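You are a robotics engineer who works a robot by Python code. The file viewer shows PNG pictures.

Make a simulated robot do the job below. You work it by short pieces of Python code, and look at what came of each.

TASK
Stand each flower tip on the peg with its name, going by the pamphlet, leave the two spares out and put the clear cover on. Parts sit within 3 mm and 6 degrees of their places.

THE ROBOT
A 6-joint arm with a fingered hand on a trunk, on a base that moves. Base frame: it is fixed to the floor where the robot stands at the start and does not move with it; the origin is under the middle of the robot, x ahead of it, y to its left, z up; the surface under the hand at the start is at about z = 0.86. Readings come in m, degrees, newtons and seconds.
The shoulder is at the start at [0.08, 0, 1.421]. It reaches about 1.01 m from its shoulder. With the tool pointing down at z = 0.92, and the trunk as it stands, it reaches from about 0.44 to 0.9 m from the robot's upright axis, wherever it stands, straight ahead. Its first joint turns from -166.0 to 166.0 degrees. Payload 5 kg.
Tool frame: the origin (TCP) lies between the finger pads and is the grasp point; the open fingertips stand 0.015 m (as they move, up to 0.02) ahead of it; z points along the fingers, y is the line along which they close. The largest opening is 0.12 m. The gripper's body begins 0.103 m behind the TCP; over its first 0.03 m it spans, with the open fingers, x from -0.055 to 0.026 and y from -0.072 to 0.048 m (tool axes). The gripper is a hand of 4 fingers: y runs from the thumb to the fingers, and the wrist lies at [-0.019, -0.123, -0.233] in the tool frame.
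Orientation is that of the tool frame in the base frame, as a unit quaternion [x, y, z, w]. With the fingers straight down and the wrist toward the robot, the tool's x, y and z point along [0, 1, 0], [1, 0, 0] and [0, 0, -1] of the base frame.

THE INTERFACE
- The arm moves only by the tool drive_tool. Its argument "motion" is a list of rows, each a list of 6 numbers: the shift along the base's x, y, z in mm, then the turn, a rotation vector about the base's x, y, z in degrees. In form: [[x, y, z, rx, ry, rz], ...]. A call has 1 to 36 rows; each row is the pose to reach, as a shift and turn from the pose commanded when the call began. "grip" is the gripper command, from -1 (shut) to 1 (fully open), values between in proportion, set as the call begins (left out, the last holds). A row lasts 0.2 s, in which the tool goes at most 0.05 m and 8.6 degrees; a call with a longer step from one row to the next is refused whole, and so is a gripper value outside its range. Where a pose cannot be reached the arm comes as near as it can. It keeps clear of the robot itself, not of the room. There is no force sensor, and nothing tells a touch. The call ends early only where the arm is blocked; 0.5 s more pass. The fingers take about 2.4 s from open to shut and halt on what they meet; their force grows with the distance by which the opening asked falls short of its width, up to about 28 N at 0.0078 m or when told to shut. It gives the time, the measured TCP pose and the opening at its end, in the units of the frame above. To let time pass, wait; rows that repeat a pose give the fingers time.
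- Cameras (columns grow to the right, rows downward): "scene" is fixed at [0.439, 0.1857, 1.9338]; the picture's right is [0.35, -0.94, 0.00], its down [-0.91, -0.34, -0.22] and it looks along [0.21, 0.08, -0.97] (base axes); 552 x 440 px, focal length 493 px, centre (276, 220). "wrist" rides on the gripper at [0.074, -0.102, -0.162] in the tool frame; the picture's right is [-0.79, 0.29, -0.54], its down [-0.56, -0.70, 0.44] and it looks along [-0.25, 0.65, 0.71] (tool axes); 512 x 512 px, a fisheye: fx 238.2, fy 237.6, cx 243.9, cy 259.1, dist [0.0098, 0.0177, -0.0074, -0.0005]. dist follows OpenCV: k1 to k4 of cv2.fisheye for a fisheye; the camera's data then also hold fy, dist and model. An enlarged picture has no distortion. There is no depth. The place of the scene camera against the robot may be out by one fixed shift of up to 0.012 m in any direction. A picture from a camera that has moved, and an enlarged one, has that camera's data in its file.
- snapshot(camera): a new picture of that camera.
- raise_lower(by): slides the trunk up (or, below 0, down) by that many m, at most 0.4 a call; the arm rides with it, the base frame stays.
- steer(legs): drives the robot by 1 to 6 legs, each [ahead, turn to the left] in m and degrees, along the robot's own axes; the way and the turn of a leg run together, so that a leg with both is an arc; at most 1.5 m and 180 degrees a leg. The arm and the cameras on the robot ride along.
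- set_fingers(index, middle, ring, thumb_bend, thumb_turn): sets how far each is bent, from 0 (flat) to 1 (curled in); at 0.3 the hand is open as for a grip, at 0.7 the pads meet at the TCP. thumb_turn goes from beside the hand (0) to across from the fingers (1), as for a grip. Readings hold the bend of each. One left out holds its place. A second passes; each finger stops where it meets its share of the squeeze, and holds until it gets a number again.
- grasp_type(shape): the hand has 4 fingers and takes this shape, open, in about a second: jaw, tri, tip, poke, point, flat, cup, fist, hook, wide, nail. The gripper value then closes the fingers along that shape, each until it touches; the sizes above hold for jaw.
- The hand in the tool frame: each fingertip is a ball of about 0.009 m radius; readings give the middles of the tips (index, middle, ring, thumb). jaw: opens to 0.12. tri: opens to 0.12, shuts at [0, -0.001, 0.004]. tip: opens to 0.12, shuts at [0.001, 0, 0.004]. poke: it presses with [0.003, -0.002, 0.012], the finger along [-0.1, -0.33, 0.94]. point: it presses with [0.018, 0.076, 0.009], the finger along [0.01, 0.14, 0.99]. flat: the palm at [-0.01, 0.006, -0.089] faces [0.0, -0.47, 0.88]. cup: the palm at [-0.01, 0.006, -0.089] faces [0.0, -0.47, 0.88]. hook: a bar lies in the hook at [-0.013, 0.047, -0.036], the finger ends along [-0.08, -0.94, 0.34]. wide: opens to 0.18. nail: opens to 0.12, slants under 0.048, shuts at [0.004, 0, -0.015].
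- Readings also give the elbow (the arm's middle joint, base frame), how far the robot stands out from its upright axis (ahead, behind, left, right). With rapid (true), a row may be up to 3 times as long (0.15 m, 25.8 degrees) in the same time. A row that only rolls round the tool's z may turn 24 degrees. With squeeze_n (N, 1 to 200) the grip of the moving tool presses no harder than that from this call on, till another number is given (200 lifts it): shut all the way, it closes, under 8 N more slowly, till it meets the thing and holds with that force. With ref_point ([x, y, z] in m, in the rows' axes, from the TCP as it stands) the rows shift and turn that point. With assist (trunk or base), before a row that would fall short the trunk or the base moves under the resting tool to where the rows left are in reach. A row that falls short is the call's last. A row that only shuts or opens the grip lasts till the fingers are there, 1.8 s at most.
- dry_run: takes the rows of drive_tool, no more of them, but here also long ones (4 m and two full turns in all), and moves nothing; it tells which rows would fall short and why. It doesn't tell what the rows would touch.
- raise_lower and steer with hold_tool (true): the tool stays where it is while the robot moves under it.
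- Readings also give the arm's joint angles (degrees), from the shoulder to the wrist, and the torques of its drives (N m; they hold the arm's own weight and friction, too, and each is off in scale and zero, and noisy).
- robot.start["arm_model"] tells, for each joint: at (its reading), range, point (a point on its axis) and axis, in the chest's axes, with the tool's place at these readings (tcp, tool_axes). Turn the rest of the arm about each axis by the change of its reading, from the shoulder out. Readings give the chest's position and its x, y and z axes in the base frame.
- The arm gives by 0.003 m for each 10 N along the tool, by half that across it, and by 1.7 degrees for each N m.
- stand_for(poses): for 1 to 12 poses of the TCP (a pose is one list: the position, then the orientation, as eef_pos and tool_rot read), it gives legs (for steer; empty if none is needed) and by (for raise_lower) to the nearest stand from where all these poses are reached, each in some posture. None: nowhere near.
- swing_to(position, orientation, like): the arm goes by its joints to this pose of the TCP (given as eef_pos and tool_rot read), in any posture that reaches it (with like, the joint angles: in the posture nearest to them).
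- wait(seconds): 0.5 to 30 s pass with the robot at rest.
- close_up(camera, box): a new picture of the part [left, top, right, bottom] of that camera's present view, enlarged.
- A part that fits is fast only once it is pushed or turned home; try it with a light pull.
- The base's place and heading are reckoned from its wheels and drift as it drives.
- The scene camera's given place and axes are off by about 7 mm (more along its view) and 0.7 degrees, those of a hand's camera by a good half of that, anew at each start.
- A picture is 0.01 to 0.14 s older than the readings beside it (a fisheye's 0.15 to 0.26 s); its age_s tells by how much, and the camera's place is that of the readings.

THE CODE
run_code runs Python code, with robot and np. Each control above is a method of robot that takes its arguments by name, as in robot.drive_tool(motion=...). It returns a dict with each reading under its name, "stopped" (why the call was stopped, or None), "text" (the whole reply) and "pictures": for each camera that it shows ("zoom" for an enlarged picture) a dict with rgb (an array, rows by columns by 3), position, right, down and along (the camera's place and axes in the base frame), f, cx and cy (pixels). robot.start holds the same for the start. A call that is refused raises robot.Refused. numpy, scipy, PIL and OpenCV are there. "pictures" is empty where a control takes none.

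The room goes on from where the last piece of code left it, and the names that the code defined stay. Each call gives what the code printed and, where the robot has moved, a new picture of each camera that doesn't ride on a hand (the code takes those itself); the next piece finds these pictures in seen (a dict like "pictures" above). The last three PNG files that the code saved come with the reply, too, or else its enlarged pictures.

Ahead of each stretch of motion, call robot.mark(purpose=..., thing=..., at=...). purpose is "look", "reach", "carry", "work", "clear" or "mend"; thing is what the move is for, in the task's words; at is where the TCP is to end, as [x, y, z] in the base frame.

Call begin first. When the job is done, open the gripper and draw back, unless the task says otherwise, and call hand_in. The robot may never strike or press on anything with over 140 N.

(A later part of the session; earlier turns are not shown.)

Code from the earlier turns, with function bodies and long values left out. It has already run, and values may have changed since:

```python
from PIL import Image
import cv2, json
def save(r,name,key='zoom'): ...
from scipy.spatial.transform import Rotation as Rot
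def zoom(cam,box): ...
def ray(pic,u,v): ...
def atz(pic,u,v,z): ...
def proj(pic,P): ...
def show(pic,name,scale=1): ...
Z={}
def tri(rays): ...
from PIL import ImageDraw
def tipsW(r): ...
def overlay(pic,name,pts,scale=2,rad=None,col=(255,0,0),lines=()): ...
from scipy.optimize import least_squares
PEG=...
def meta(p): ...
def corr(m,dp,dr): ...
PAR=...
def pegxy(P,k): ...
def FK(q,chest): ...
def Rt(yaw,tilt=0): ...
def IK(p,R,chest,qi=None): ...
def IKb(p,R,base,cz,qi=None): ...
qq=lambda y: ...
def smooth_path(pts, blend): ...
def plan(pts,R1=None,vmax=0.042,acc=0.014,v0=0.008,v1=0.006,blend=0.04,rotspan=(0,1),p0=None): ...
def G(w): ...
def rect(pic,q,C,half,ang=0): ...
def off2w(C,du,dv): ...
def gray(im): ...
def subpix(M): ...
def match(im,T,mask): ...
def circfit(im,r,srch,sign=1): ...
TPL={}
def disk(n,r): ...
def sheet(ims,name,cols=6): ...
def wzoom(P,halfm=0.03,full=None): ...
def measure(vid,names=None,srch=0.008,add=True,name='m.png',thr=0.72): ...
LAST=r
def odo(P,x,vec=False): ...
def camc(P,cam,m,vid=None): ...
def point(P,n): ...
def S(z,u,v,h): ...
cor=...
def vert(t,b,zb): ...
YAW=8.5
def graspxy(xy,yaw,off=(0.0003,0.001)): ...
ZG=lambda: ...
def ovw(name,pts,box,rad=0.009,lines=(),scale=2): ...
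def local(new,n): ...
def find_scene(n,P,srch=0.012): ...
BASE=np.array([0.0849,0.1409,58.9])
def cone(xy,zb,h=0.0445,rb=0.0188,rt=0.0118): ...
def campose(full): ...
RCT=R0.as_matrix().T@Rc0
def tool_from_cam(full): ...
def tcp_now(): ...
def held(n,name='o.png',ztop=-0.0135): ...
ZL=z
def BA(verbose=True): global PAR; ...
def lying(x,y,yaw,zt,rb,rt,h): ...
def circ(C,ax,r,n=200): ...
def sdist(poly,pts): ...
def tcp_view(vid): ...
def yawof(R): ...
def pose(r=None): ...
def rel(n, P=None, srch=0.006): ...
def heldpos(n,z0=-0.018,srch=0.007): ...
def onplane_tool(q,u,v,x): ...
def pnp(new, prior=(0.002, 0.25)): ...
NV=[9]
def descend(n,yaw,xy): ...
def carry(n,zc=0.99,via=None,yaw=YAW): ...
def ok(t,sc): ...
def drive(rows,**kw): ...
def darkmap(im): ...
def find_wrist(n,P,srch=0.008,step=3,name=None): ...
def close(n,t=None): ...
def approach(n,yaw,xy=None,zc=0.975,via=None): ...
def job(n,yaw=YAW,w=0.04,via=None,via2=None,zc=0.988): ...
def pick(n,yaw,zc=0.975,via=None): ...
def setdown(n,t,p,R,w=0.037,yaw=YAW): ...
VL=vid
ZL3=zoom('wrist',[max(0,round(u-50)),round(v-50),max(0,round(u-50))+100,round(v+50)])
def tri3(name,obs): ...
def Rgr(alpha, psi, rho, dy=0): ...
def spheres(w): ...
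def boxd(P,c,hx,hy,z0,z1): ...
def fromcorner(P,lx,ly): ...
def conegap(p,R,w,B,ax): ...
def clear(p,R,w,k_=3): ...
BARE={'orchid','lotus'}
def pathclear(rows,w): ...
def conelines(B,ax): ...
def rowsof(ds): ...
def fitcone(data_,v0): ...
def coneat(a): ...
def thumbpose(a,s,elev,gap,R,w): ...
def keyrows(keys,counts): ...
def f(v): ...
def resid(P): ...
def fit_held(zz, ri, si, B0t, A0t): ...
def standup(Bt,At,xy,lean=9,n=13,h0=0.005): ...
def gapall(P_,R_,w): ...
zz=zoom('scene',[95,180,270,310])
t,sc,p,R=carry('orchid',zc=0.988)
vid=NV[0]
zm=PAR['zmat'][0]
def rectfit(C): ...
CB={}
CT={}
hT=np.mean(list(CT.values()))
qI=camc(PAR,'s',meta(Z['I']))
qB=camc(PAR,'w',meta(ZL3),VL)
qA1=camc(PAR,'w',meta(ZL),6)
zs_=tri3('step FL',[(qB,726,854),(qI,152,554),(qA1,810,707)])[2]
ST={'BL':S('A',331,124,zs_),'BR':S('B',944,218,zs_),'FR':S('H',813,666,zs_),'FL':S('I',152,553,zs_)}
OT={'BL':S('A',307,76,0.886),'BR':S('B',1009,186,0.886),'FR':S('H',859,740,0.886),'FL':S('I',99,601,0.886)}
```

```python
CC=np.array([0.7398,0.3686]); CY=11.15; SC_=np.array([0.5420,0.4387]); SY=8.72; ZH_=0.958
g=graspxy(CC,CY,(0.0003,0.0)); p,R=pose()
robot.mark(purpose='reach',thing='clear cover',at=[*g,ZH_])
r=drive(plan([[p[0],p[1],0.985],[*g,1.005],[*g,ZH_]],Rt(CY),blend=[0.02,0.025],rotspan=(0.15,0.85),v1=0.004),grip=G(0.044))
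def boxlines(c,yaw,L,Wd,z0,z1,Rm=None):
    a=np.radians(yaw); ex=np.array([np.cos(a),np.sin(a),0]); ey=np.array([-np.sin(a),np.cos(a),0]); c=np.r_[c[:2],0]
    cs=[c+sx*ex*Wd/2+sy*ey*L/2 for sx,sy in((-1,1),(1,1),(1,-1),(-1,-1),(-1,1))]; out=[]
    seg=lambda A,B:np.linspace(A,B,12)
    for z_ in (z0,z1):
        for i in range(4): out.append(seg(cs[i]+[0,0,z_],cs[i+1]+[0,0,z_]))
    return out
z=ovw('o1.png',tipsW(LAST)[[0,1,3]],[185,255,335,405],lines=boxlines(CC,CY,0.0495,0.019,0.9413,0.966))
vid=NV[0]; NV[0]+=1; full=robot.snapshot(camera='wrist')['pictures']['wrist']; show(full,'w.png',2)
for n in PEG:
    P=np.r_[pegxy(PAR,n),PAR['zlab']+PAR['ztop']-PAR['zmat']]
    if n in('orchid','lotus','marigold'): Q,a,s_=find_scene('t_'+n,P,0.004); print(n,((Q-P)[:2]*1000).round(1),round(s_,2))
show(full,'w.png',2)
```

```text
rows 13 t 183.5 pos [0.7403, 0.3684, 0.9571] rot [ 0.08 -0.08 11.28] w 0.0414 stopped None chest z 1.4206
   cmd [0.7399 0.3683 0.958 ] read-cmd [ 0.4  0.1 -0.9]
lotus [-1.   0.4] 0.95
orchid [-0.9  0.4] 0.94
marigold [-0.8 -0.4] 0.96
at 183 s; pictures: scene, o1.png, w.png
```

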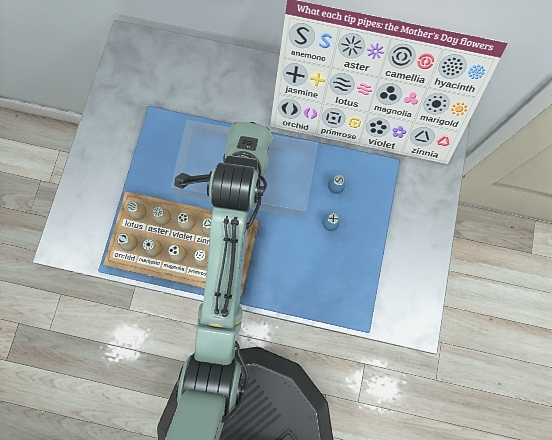

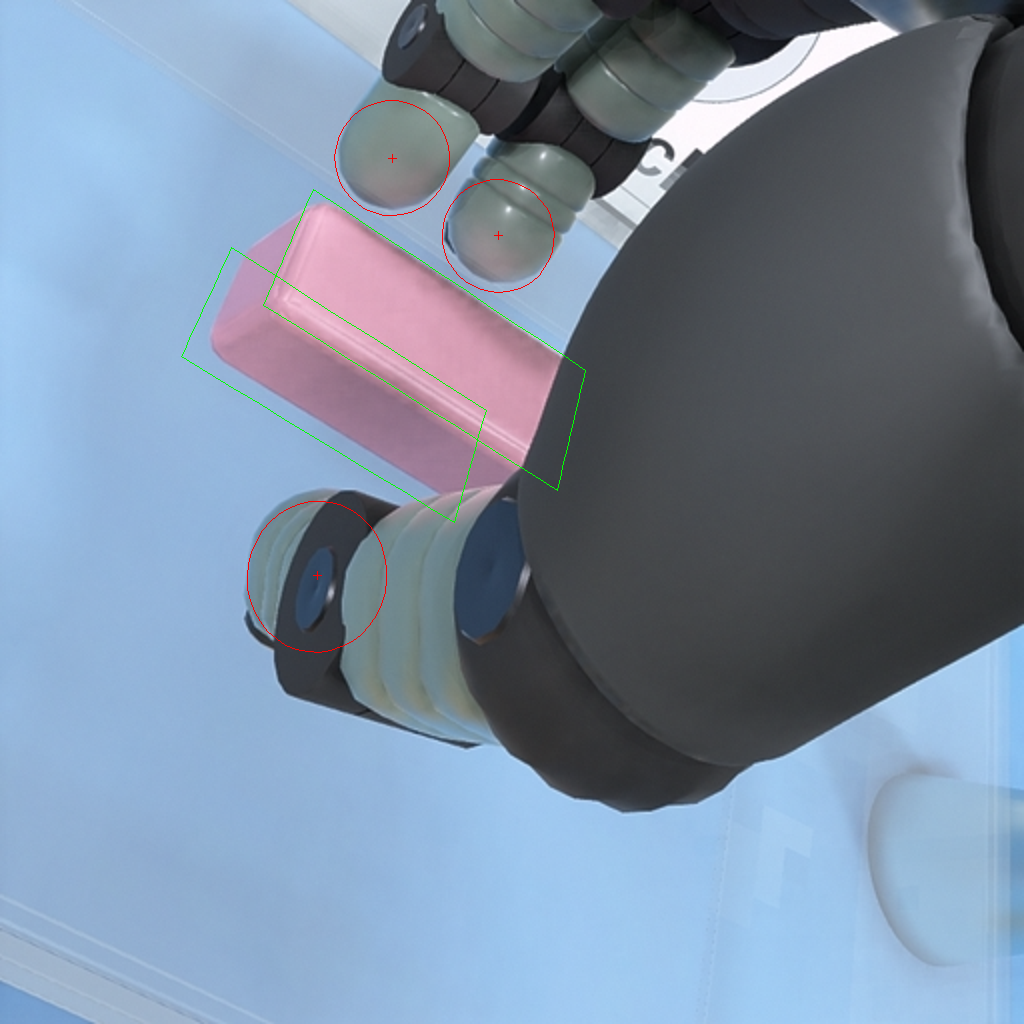

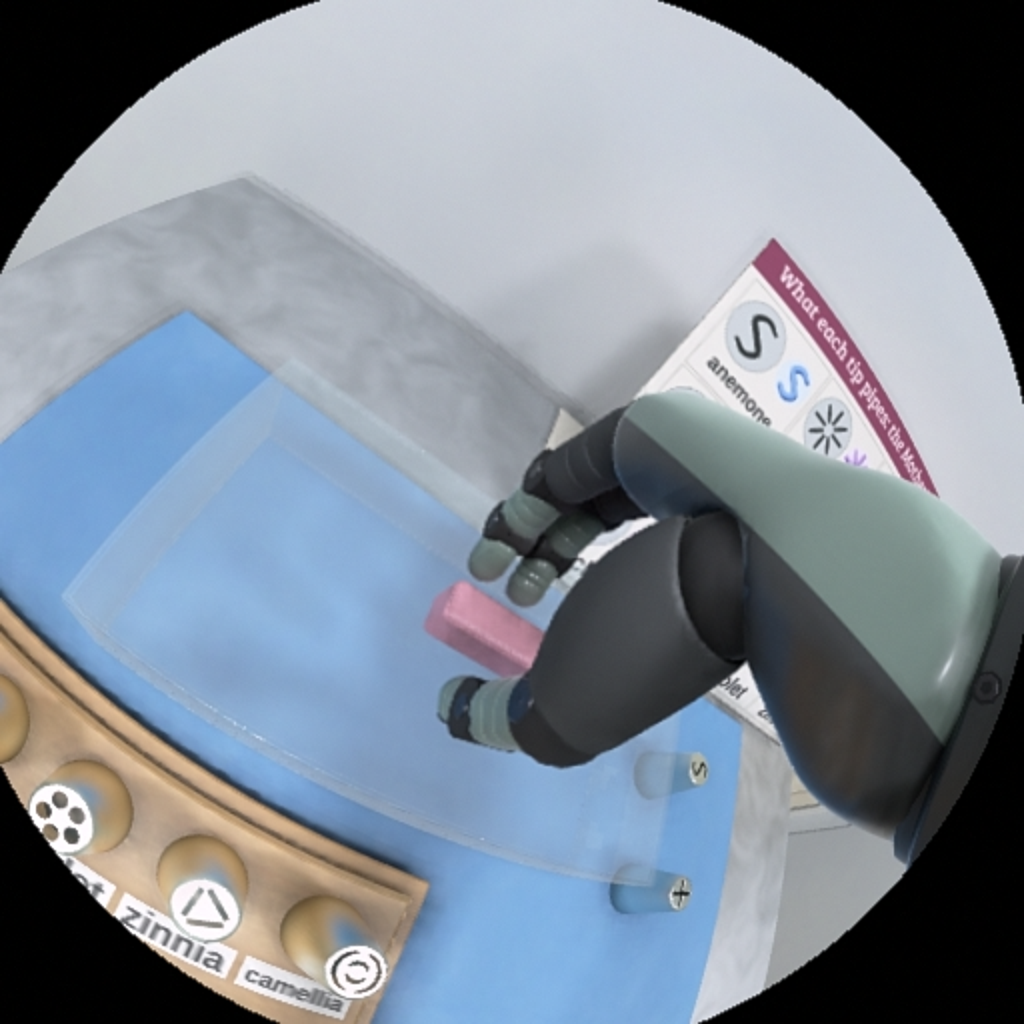

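```python
BOX={'FL':[15,275,75,335],'BL':[115,165,175,225],'FR':[290,410,350,470],'H':[200,280,280,360]}
REF={k:zoom('wrist',b) for k,b in BOX.items()}
r=drive([[0]*6],grip=-1,squeeze_n=20); print(r['fingertips'])
CL={k:zoom('wrist',b) for k,b in BOX.items()}
robot.mark(purpose='carry',thing='clear cover',at=[*SC_,0.9705])
r=drive([[0,0,4,0,0,0],[0,0,12,0,0,0],[0,0,20,0,0,0]]); print(r['fingertips'])
LF={k:zoom('wrist',b) for k,b in BOX.items()}
def u8(z): return np.array(z['rgb']).astype(np.uint8)
sheet([u8(D[k]) for k in('FL','BL') for D in(REF,CL,LF)],'s1.png',3)
sheet([u8(D[k]) for k in('FR','H') for D in(REF,CL,LF)],'s2.png',3)
```

```text
rows 1 t 185.2 pos [0.7402, 0.3683, 0.9567] rot [-0.08 -0.24 11.28] w 0.0179 stopped None chest z 1.4206
   cmd [0.7399 0.3683 0.958 ] read-cmd [ 0.3 -0.  -1.3]
[[0.011, 0.0175, 0.0042], [-0.0112, 0.0169, 0.0048], [-0.0324, -0.008, -0.0681], [0.0002, -0.0155, 0.003]]
rows 3 t 186.3 pos [0.7384, 0.3693, 0.9779] rot [-0.08 -0.24 11.28] w 0.0159 stopped None chest z 1.4206
   cmd [0.7399 0.3683 0.978 ] read-cmd [-1.5  1.  -0.1]
[[0.0102, 0.0185, 0.0044], [-0.0112, 0.0169, 0.0048], [-0.0328, -0.0059, -0.077], [0.0002, -0.0155, 0.003]]
at 186 s; pictures: scene, s1.png, s2.png
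```

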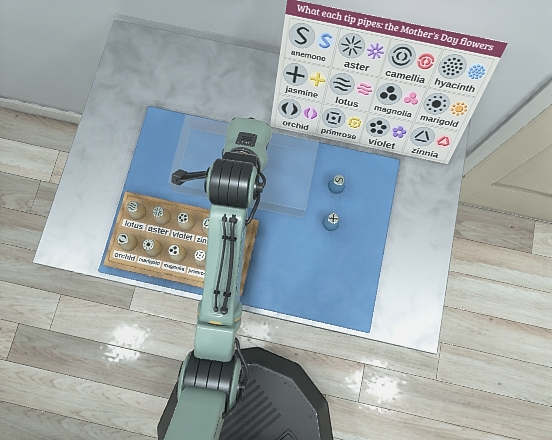

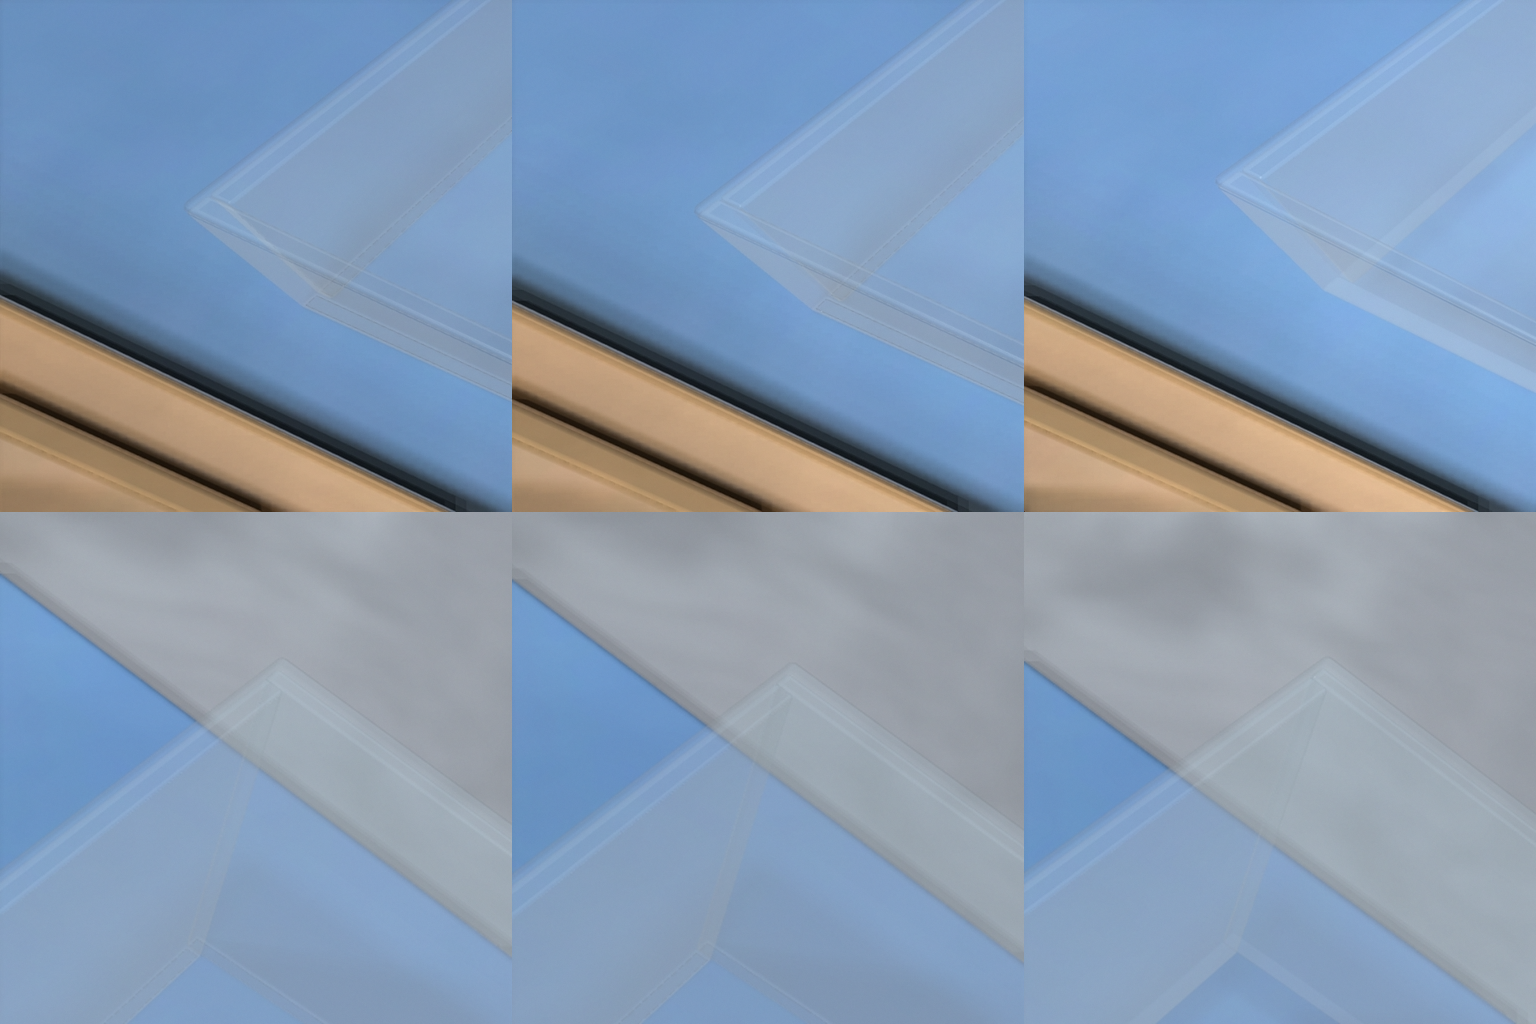

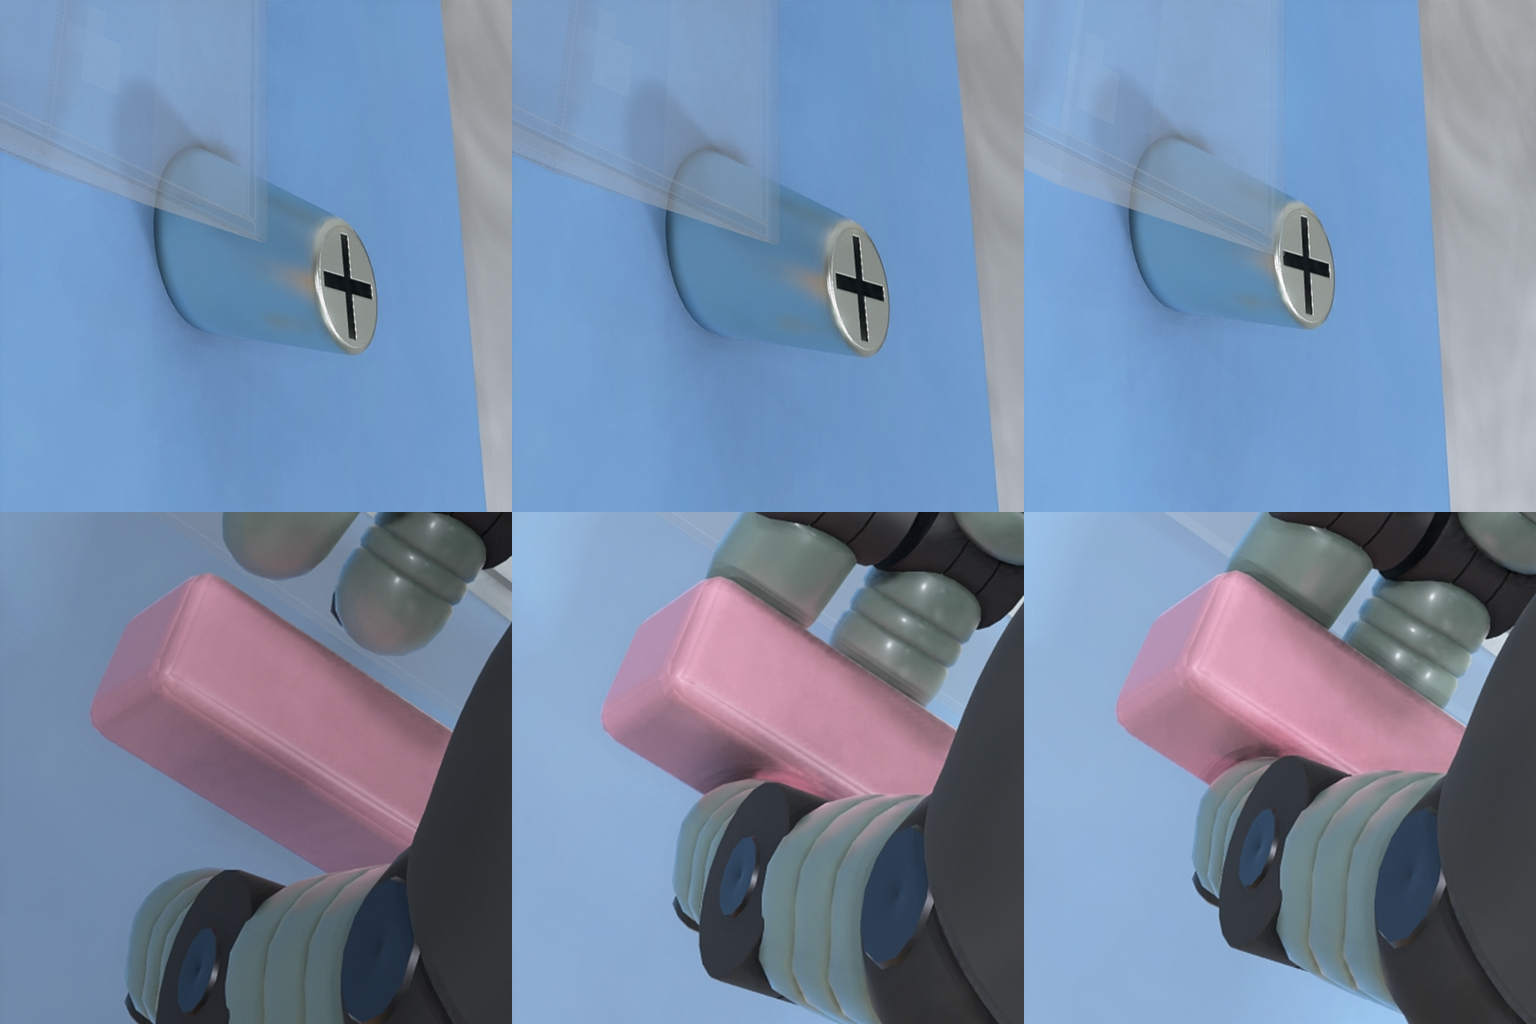

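```python
def toolray(zz,u,v):
    q=camc(PAR,'w',meta(zz)); Rc=np.c_[zz['right'],zz['down'],zz['along']]; Rm=Rot.from_matrix(Rc@RCT.T); pp=np.array(zz['position'])-Rm.apply([0.074,-0.102,-0.162]); o,d=ray(q,u,v); return Rm.inv().apply(o-pp),Rm.inv().apply(d)
ztl=ZH_-0.9413
picks=[('FL',(186,209),(193,185),ztl+0.001),('FL',(306,306),(304,290),ZH_-0.874),('BL',(281,146),(304,145),ztl),('FR',(266,243),(260,258),ztl),('H',(91,203),(93,197),ztl-0.002),('H',(205,62),(207,60),ZH_-0.9655)]
def inhand(D,idx):
    pts=[];rays=[]
    for k,a,b,zt in [(p_[0],p_[1],idx[i],p_[3]) for i,p_ in enumerate(picks) if idx[i] is not None]:
        o,d=toolray(REF[k],*a); pts.append(o+d*(zt-o[2])/d[2]); rays.append(toolray(D[k],*b))
    def f(e):
        Q=Rot.from_rotvec(e[3:]).apply(np.array(pts))+e[:3]; return np.r_[np.concatenate([np.cross(q-o,d)/0.0003 for q,(o,d) in zip(Q,rays)]),e[:3]/0.002]
    s=least_squares(f,np.zeros(6),x_scale=0.001); print('in hand shift mm',(s.x[:3]*1000).round(1),'turn deg',np.degrees(s.x[3:]).round(2),'cost',round(s.cost,1)); print(np.round(pts,4)); return s.x
e=inhand(LF,[p_[2] for p_ in picks])
```

```text
in hand shift mm [-0.2  0.3  0.2] turn deg [0.61 0.39 1.09] cost 1.6
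[[ 0.1458 -0.0771  0.0177]
 [ 0.1452 -0.0774  0.084 ]
 [ 0.1448  0.0797  0.0167]
 [-0.1473 -0.0789  0.0167]
 [ 0.0224 -0.0066  0.0147]
 [ 0.0226  0.0083 -0.0075]]
at 186 s; pictures: none, as the robot has not moved
```

```python
RH=Rt(SY)@Rot.from_rotvec(e[3:]).inv().as_matrix(); g=SC_-(RH@(e[:3]+np.array([0.0,0.0,0])))[:2]; p,R=pose()
rows=plan([[p[0],p[1],1.048],[*g,1.048],[*g,1.003]],RH,blend=[0.02,0.012],vmax=0.026,acc=0.006,v0=0.006,v1=0.003,rotspan=(0.2,0.8))
for l in rows: print(np.round(p+np.array(l[:3])/1000,3),end=' ')
r=drive(rows); print(r['fingertips'])
HV={k:zoom('wrist',b) for k,b in BOX.items()}
sheet([u8(HV[k]) for k in BOX],'s1.png',2)
Z['m1']=zoom('scene',[88,170,180,243]); Z['m2']=zoom('scene',[80,215,172,288]); Z['m3']=zoom('scene',[195,195,287,268]); Z['m4']=zoom('scene',[190,240,282,313])
sheet([u8(Z[k]) for k in('m1','m3','m2','m4')],'s2.png',2)
```

```text
[0.74  0.368 0.987] [0.74  0.368 1.001] [0.74  0.368 1.021] [0.734 0.37  1.044] [0.712 0.378 1.048] [0.689 0.387 1.048] [0.665 0.395 1.048] [0.642 0.403 1.048] [0.618 0.412 1.048] [0.595 0.42  1.048] [0.573 0.428 1.048] [0.554 0.435 1.048] [0.542 0.439 1.039] [0.542 0.439 1.025] [0.542 0.439 1.014] [0.542 0.439 1.007] [0.542 0.439 1.003] rows 17 t 190.2 pos [0.5416, 0.4408, 1.0043] rot [-0.57 -0.73  9.73] w 0.0171 stopped None chest z 1.4206
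   cmd [0.5417 0.4388 1.003 ] read-cmd [-0.1  2.   1.3]
[[0.0103, 0.0182, 0.0046], [-0.0115, 0.0168, 0.0048], [-0.0337, -0.0049, -0.0775], [0.0002, -0.0155, 0.003]]
at 190 s; pictures: scene, s1.png, s2.png
```

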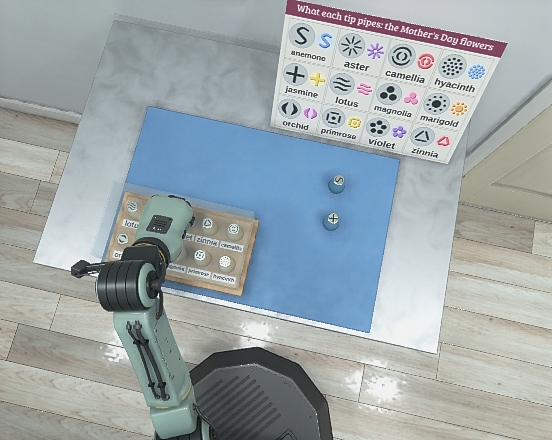

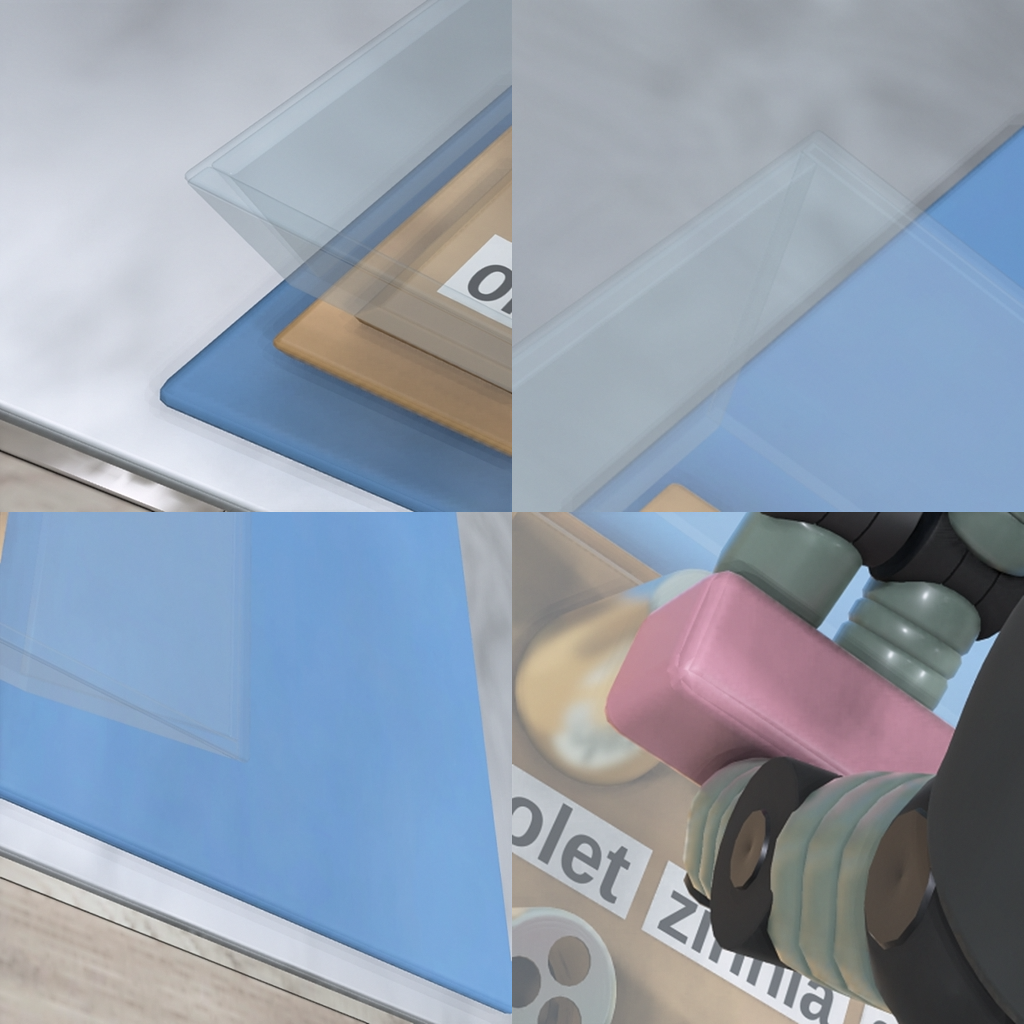

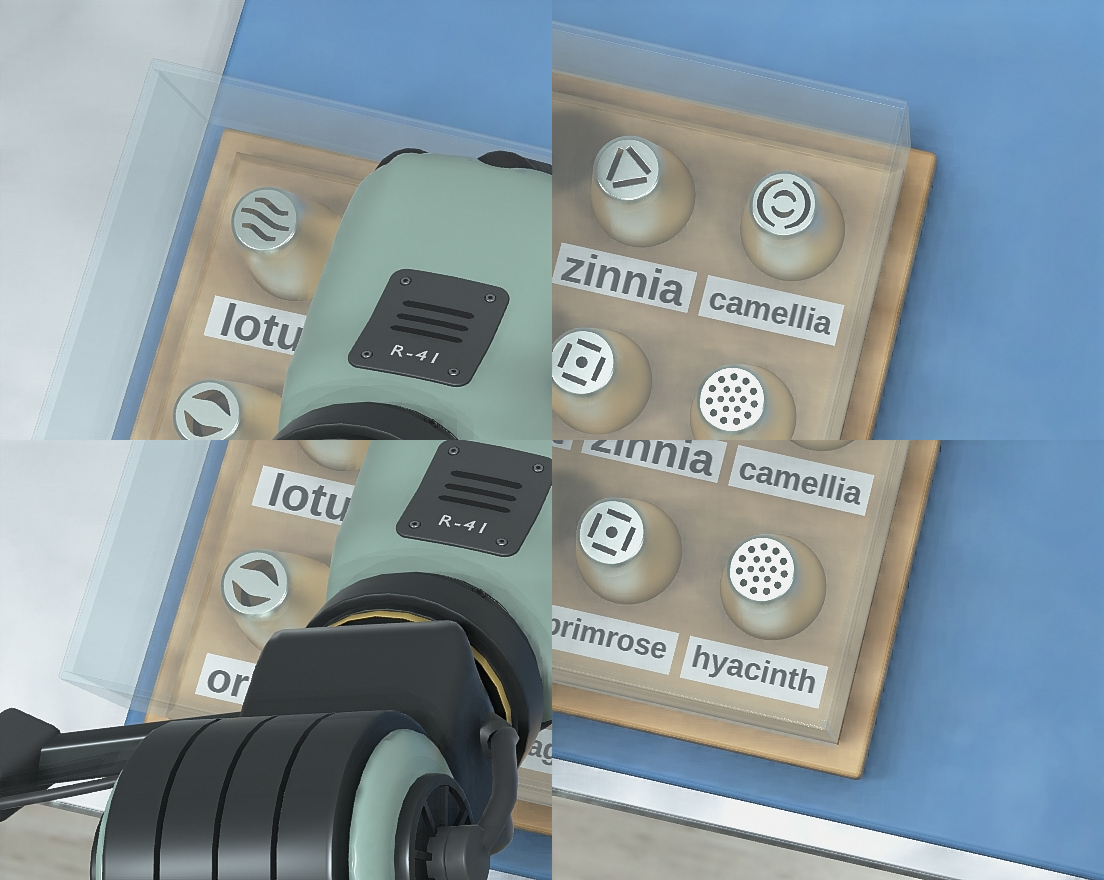

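```python
vid=NV[0]; NV[0]+=1; new=measure(vid,add=True,name=None,srch=0.005,names=[k for k in TPL if k[:2]=='L_']); pH,RH_=pnp(new); VH=vid
HV={k:zoom('wrist',b) for k,b in BOX.items()}
Z['m1']=zoom('scene',[88,170,180,243]); Z['m2']=zoom('scene',[80,215,172,288]); Z['m3']=zoom('scene',[195,195,287,268]); Z['m4']=zoom('scene',[190,240,282,313])
def crop(z,x,y,h=64,s=4):
    im=u8(z)[y-h:y+h,x-h:x+h].astype(np.float32); im=np.clip((im-im.mean((0,1)))*1.8+140,0,255).astype(np.uint8); return cv2.resize(im,None,fx=s,fy=s,interpolation=cv2.INTER_CUBIC)
CR=[('m1',185,95),('m3',350,125),('m2',95,245),('m4',275,290)]
sheet([crop(Z[k],x,y) for k,x,y in CR],'s2.png',2)
CW=[('FL',245,235),('BL',305,150),('FR',225,235),('BL',215,425)]
sheet([crop(HV[k],x,y,85,3) for k,x,y in CW],'s1.png',2)
```

```text
L_lotus(0.7,0.7;0.96) L_aster(0.7,0.4;0.93) L_orchid(0.3,0.8;0.96) L_marigold(0.3,0.4;0.94) L_magnolia(0.3,0.2;0.95) L_primrose(0.4,-0.1;0.94) L_hyacinth(0.4,-0.5;0.97) 
pnp [0.5426 0.44   1.002 ] minus cmd [ 0.8  1.2 -1. ] [-0.57 -0.75  9.73] n 7 cost 0.3
at 190 s; pictures: s2.png, s1.png
```

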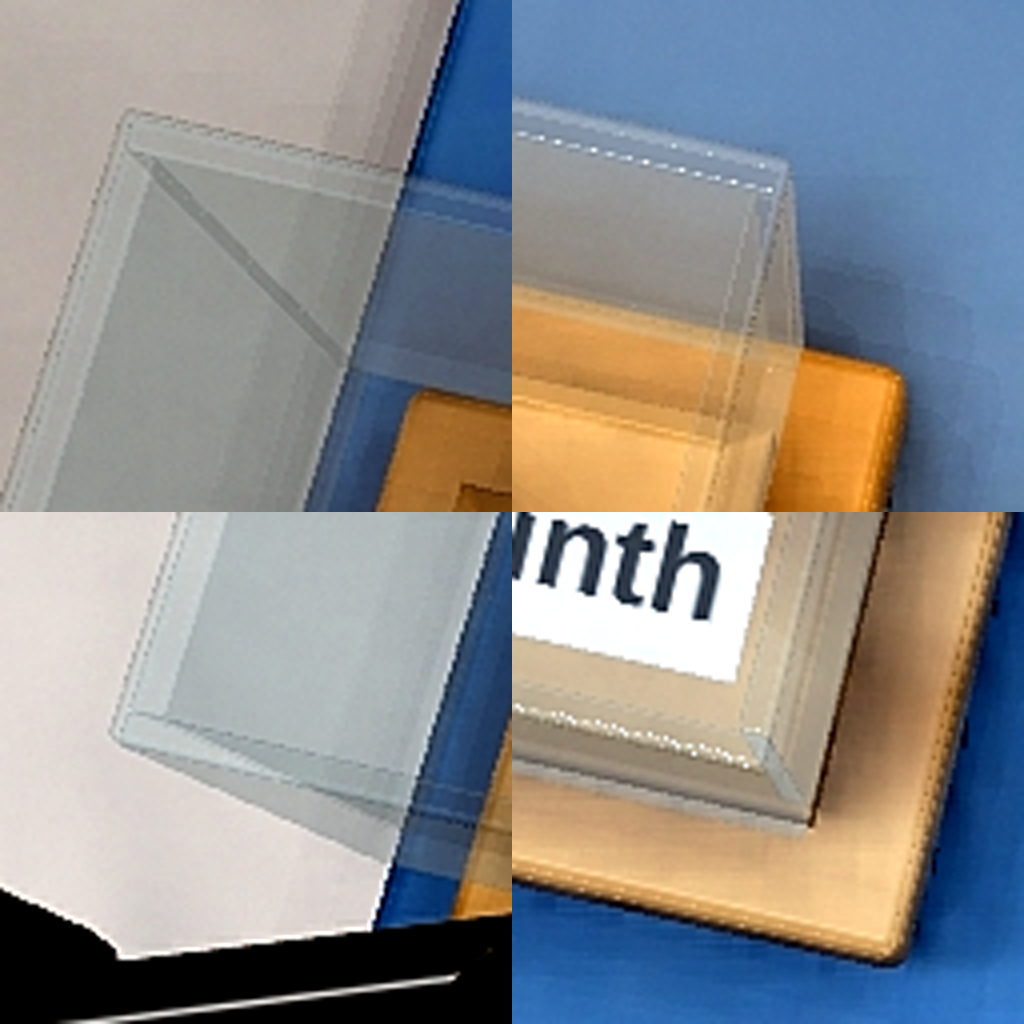

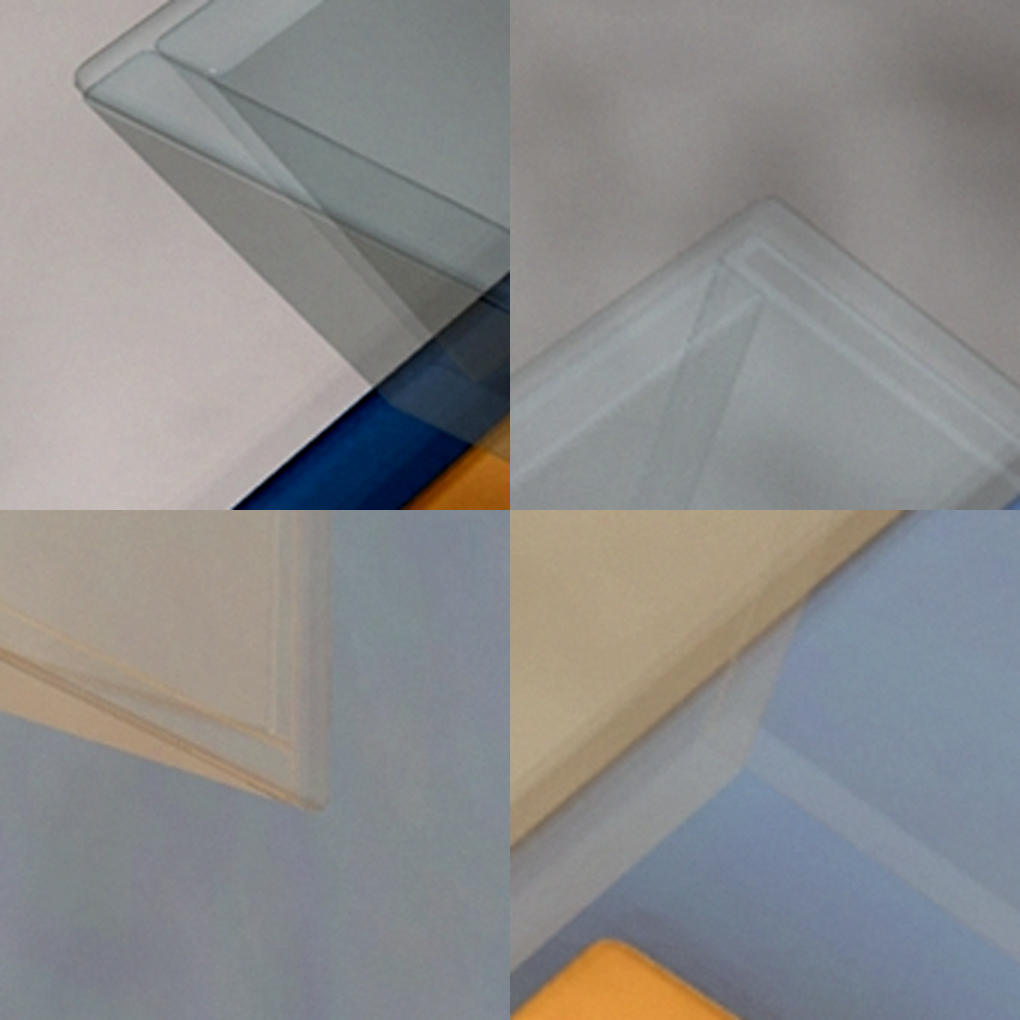

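```python
def ov_im(q,lines,scale=2,col=(0,255,0),lines2=()):
    im=Image.fromarray(np.array(q['rgb']).astype(np.uint8)); im=im.resize((int(im.width*scale),int(im.height*scale)),Image.BICUBIC)
    d=ImageDraw.Draw(im)
    for L in lines: d.line([tuple(c) for c in proj(q,np.array(L))*scale],fill=col)
    for L in lines2: d.line([tuple(c) for c in proj(q,np.array(L))*scale],fill=(255,0,0))
    return np.array(im)
cov=boxlines(SC_,SY,0.2902,0.1552,0.919,0.919+0.0673)
stp=boxlines(SC_,SY,0.2842,0.1489,0.886,0.893)
ims=[]
for k in ['m1','m2','m3','m4']:
    q=camc(PAR,'s',meta(Z[k])); q['rgb']=Z[k]['rgb']; ims.append(ov_im(q,cov,1.5,lines2=stp))
sheet(ims,'a.png',2)
ims=[]
for k in ['FL','BL','FR','H']:
    q=camc(PAR,'w',meta(HV[k]),VH); q['rgb']=HV[k]['rgb']; ims.append(ov_im(q,cov,1.5,lines2=stp))
sheet(ims,'b.png',2)
sn=robot.snapshot(camera='wrist')['pictures']['wrist']; show(sn,'c.png',2)
```

```text
at 190 s; pictures: a.png, b.png, c.png
```

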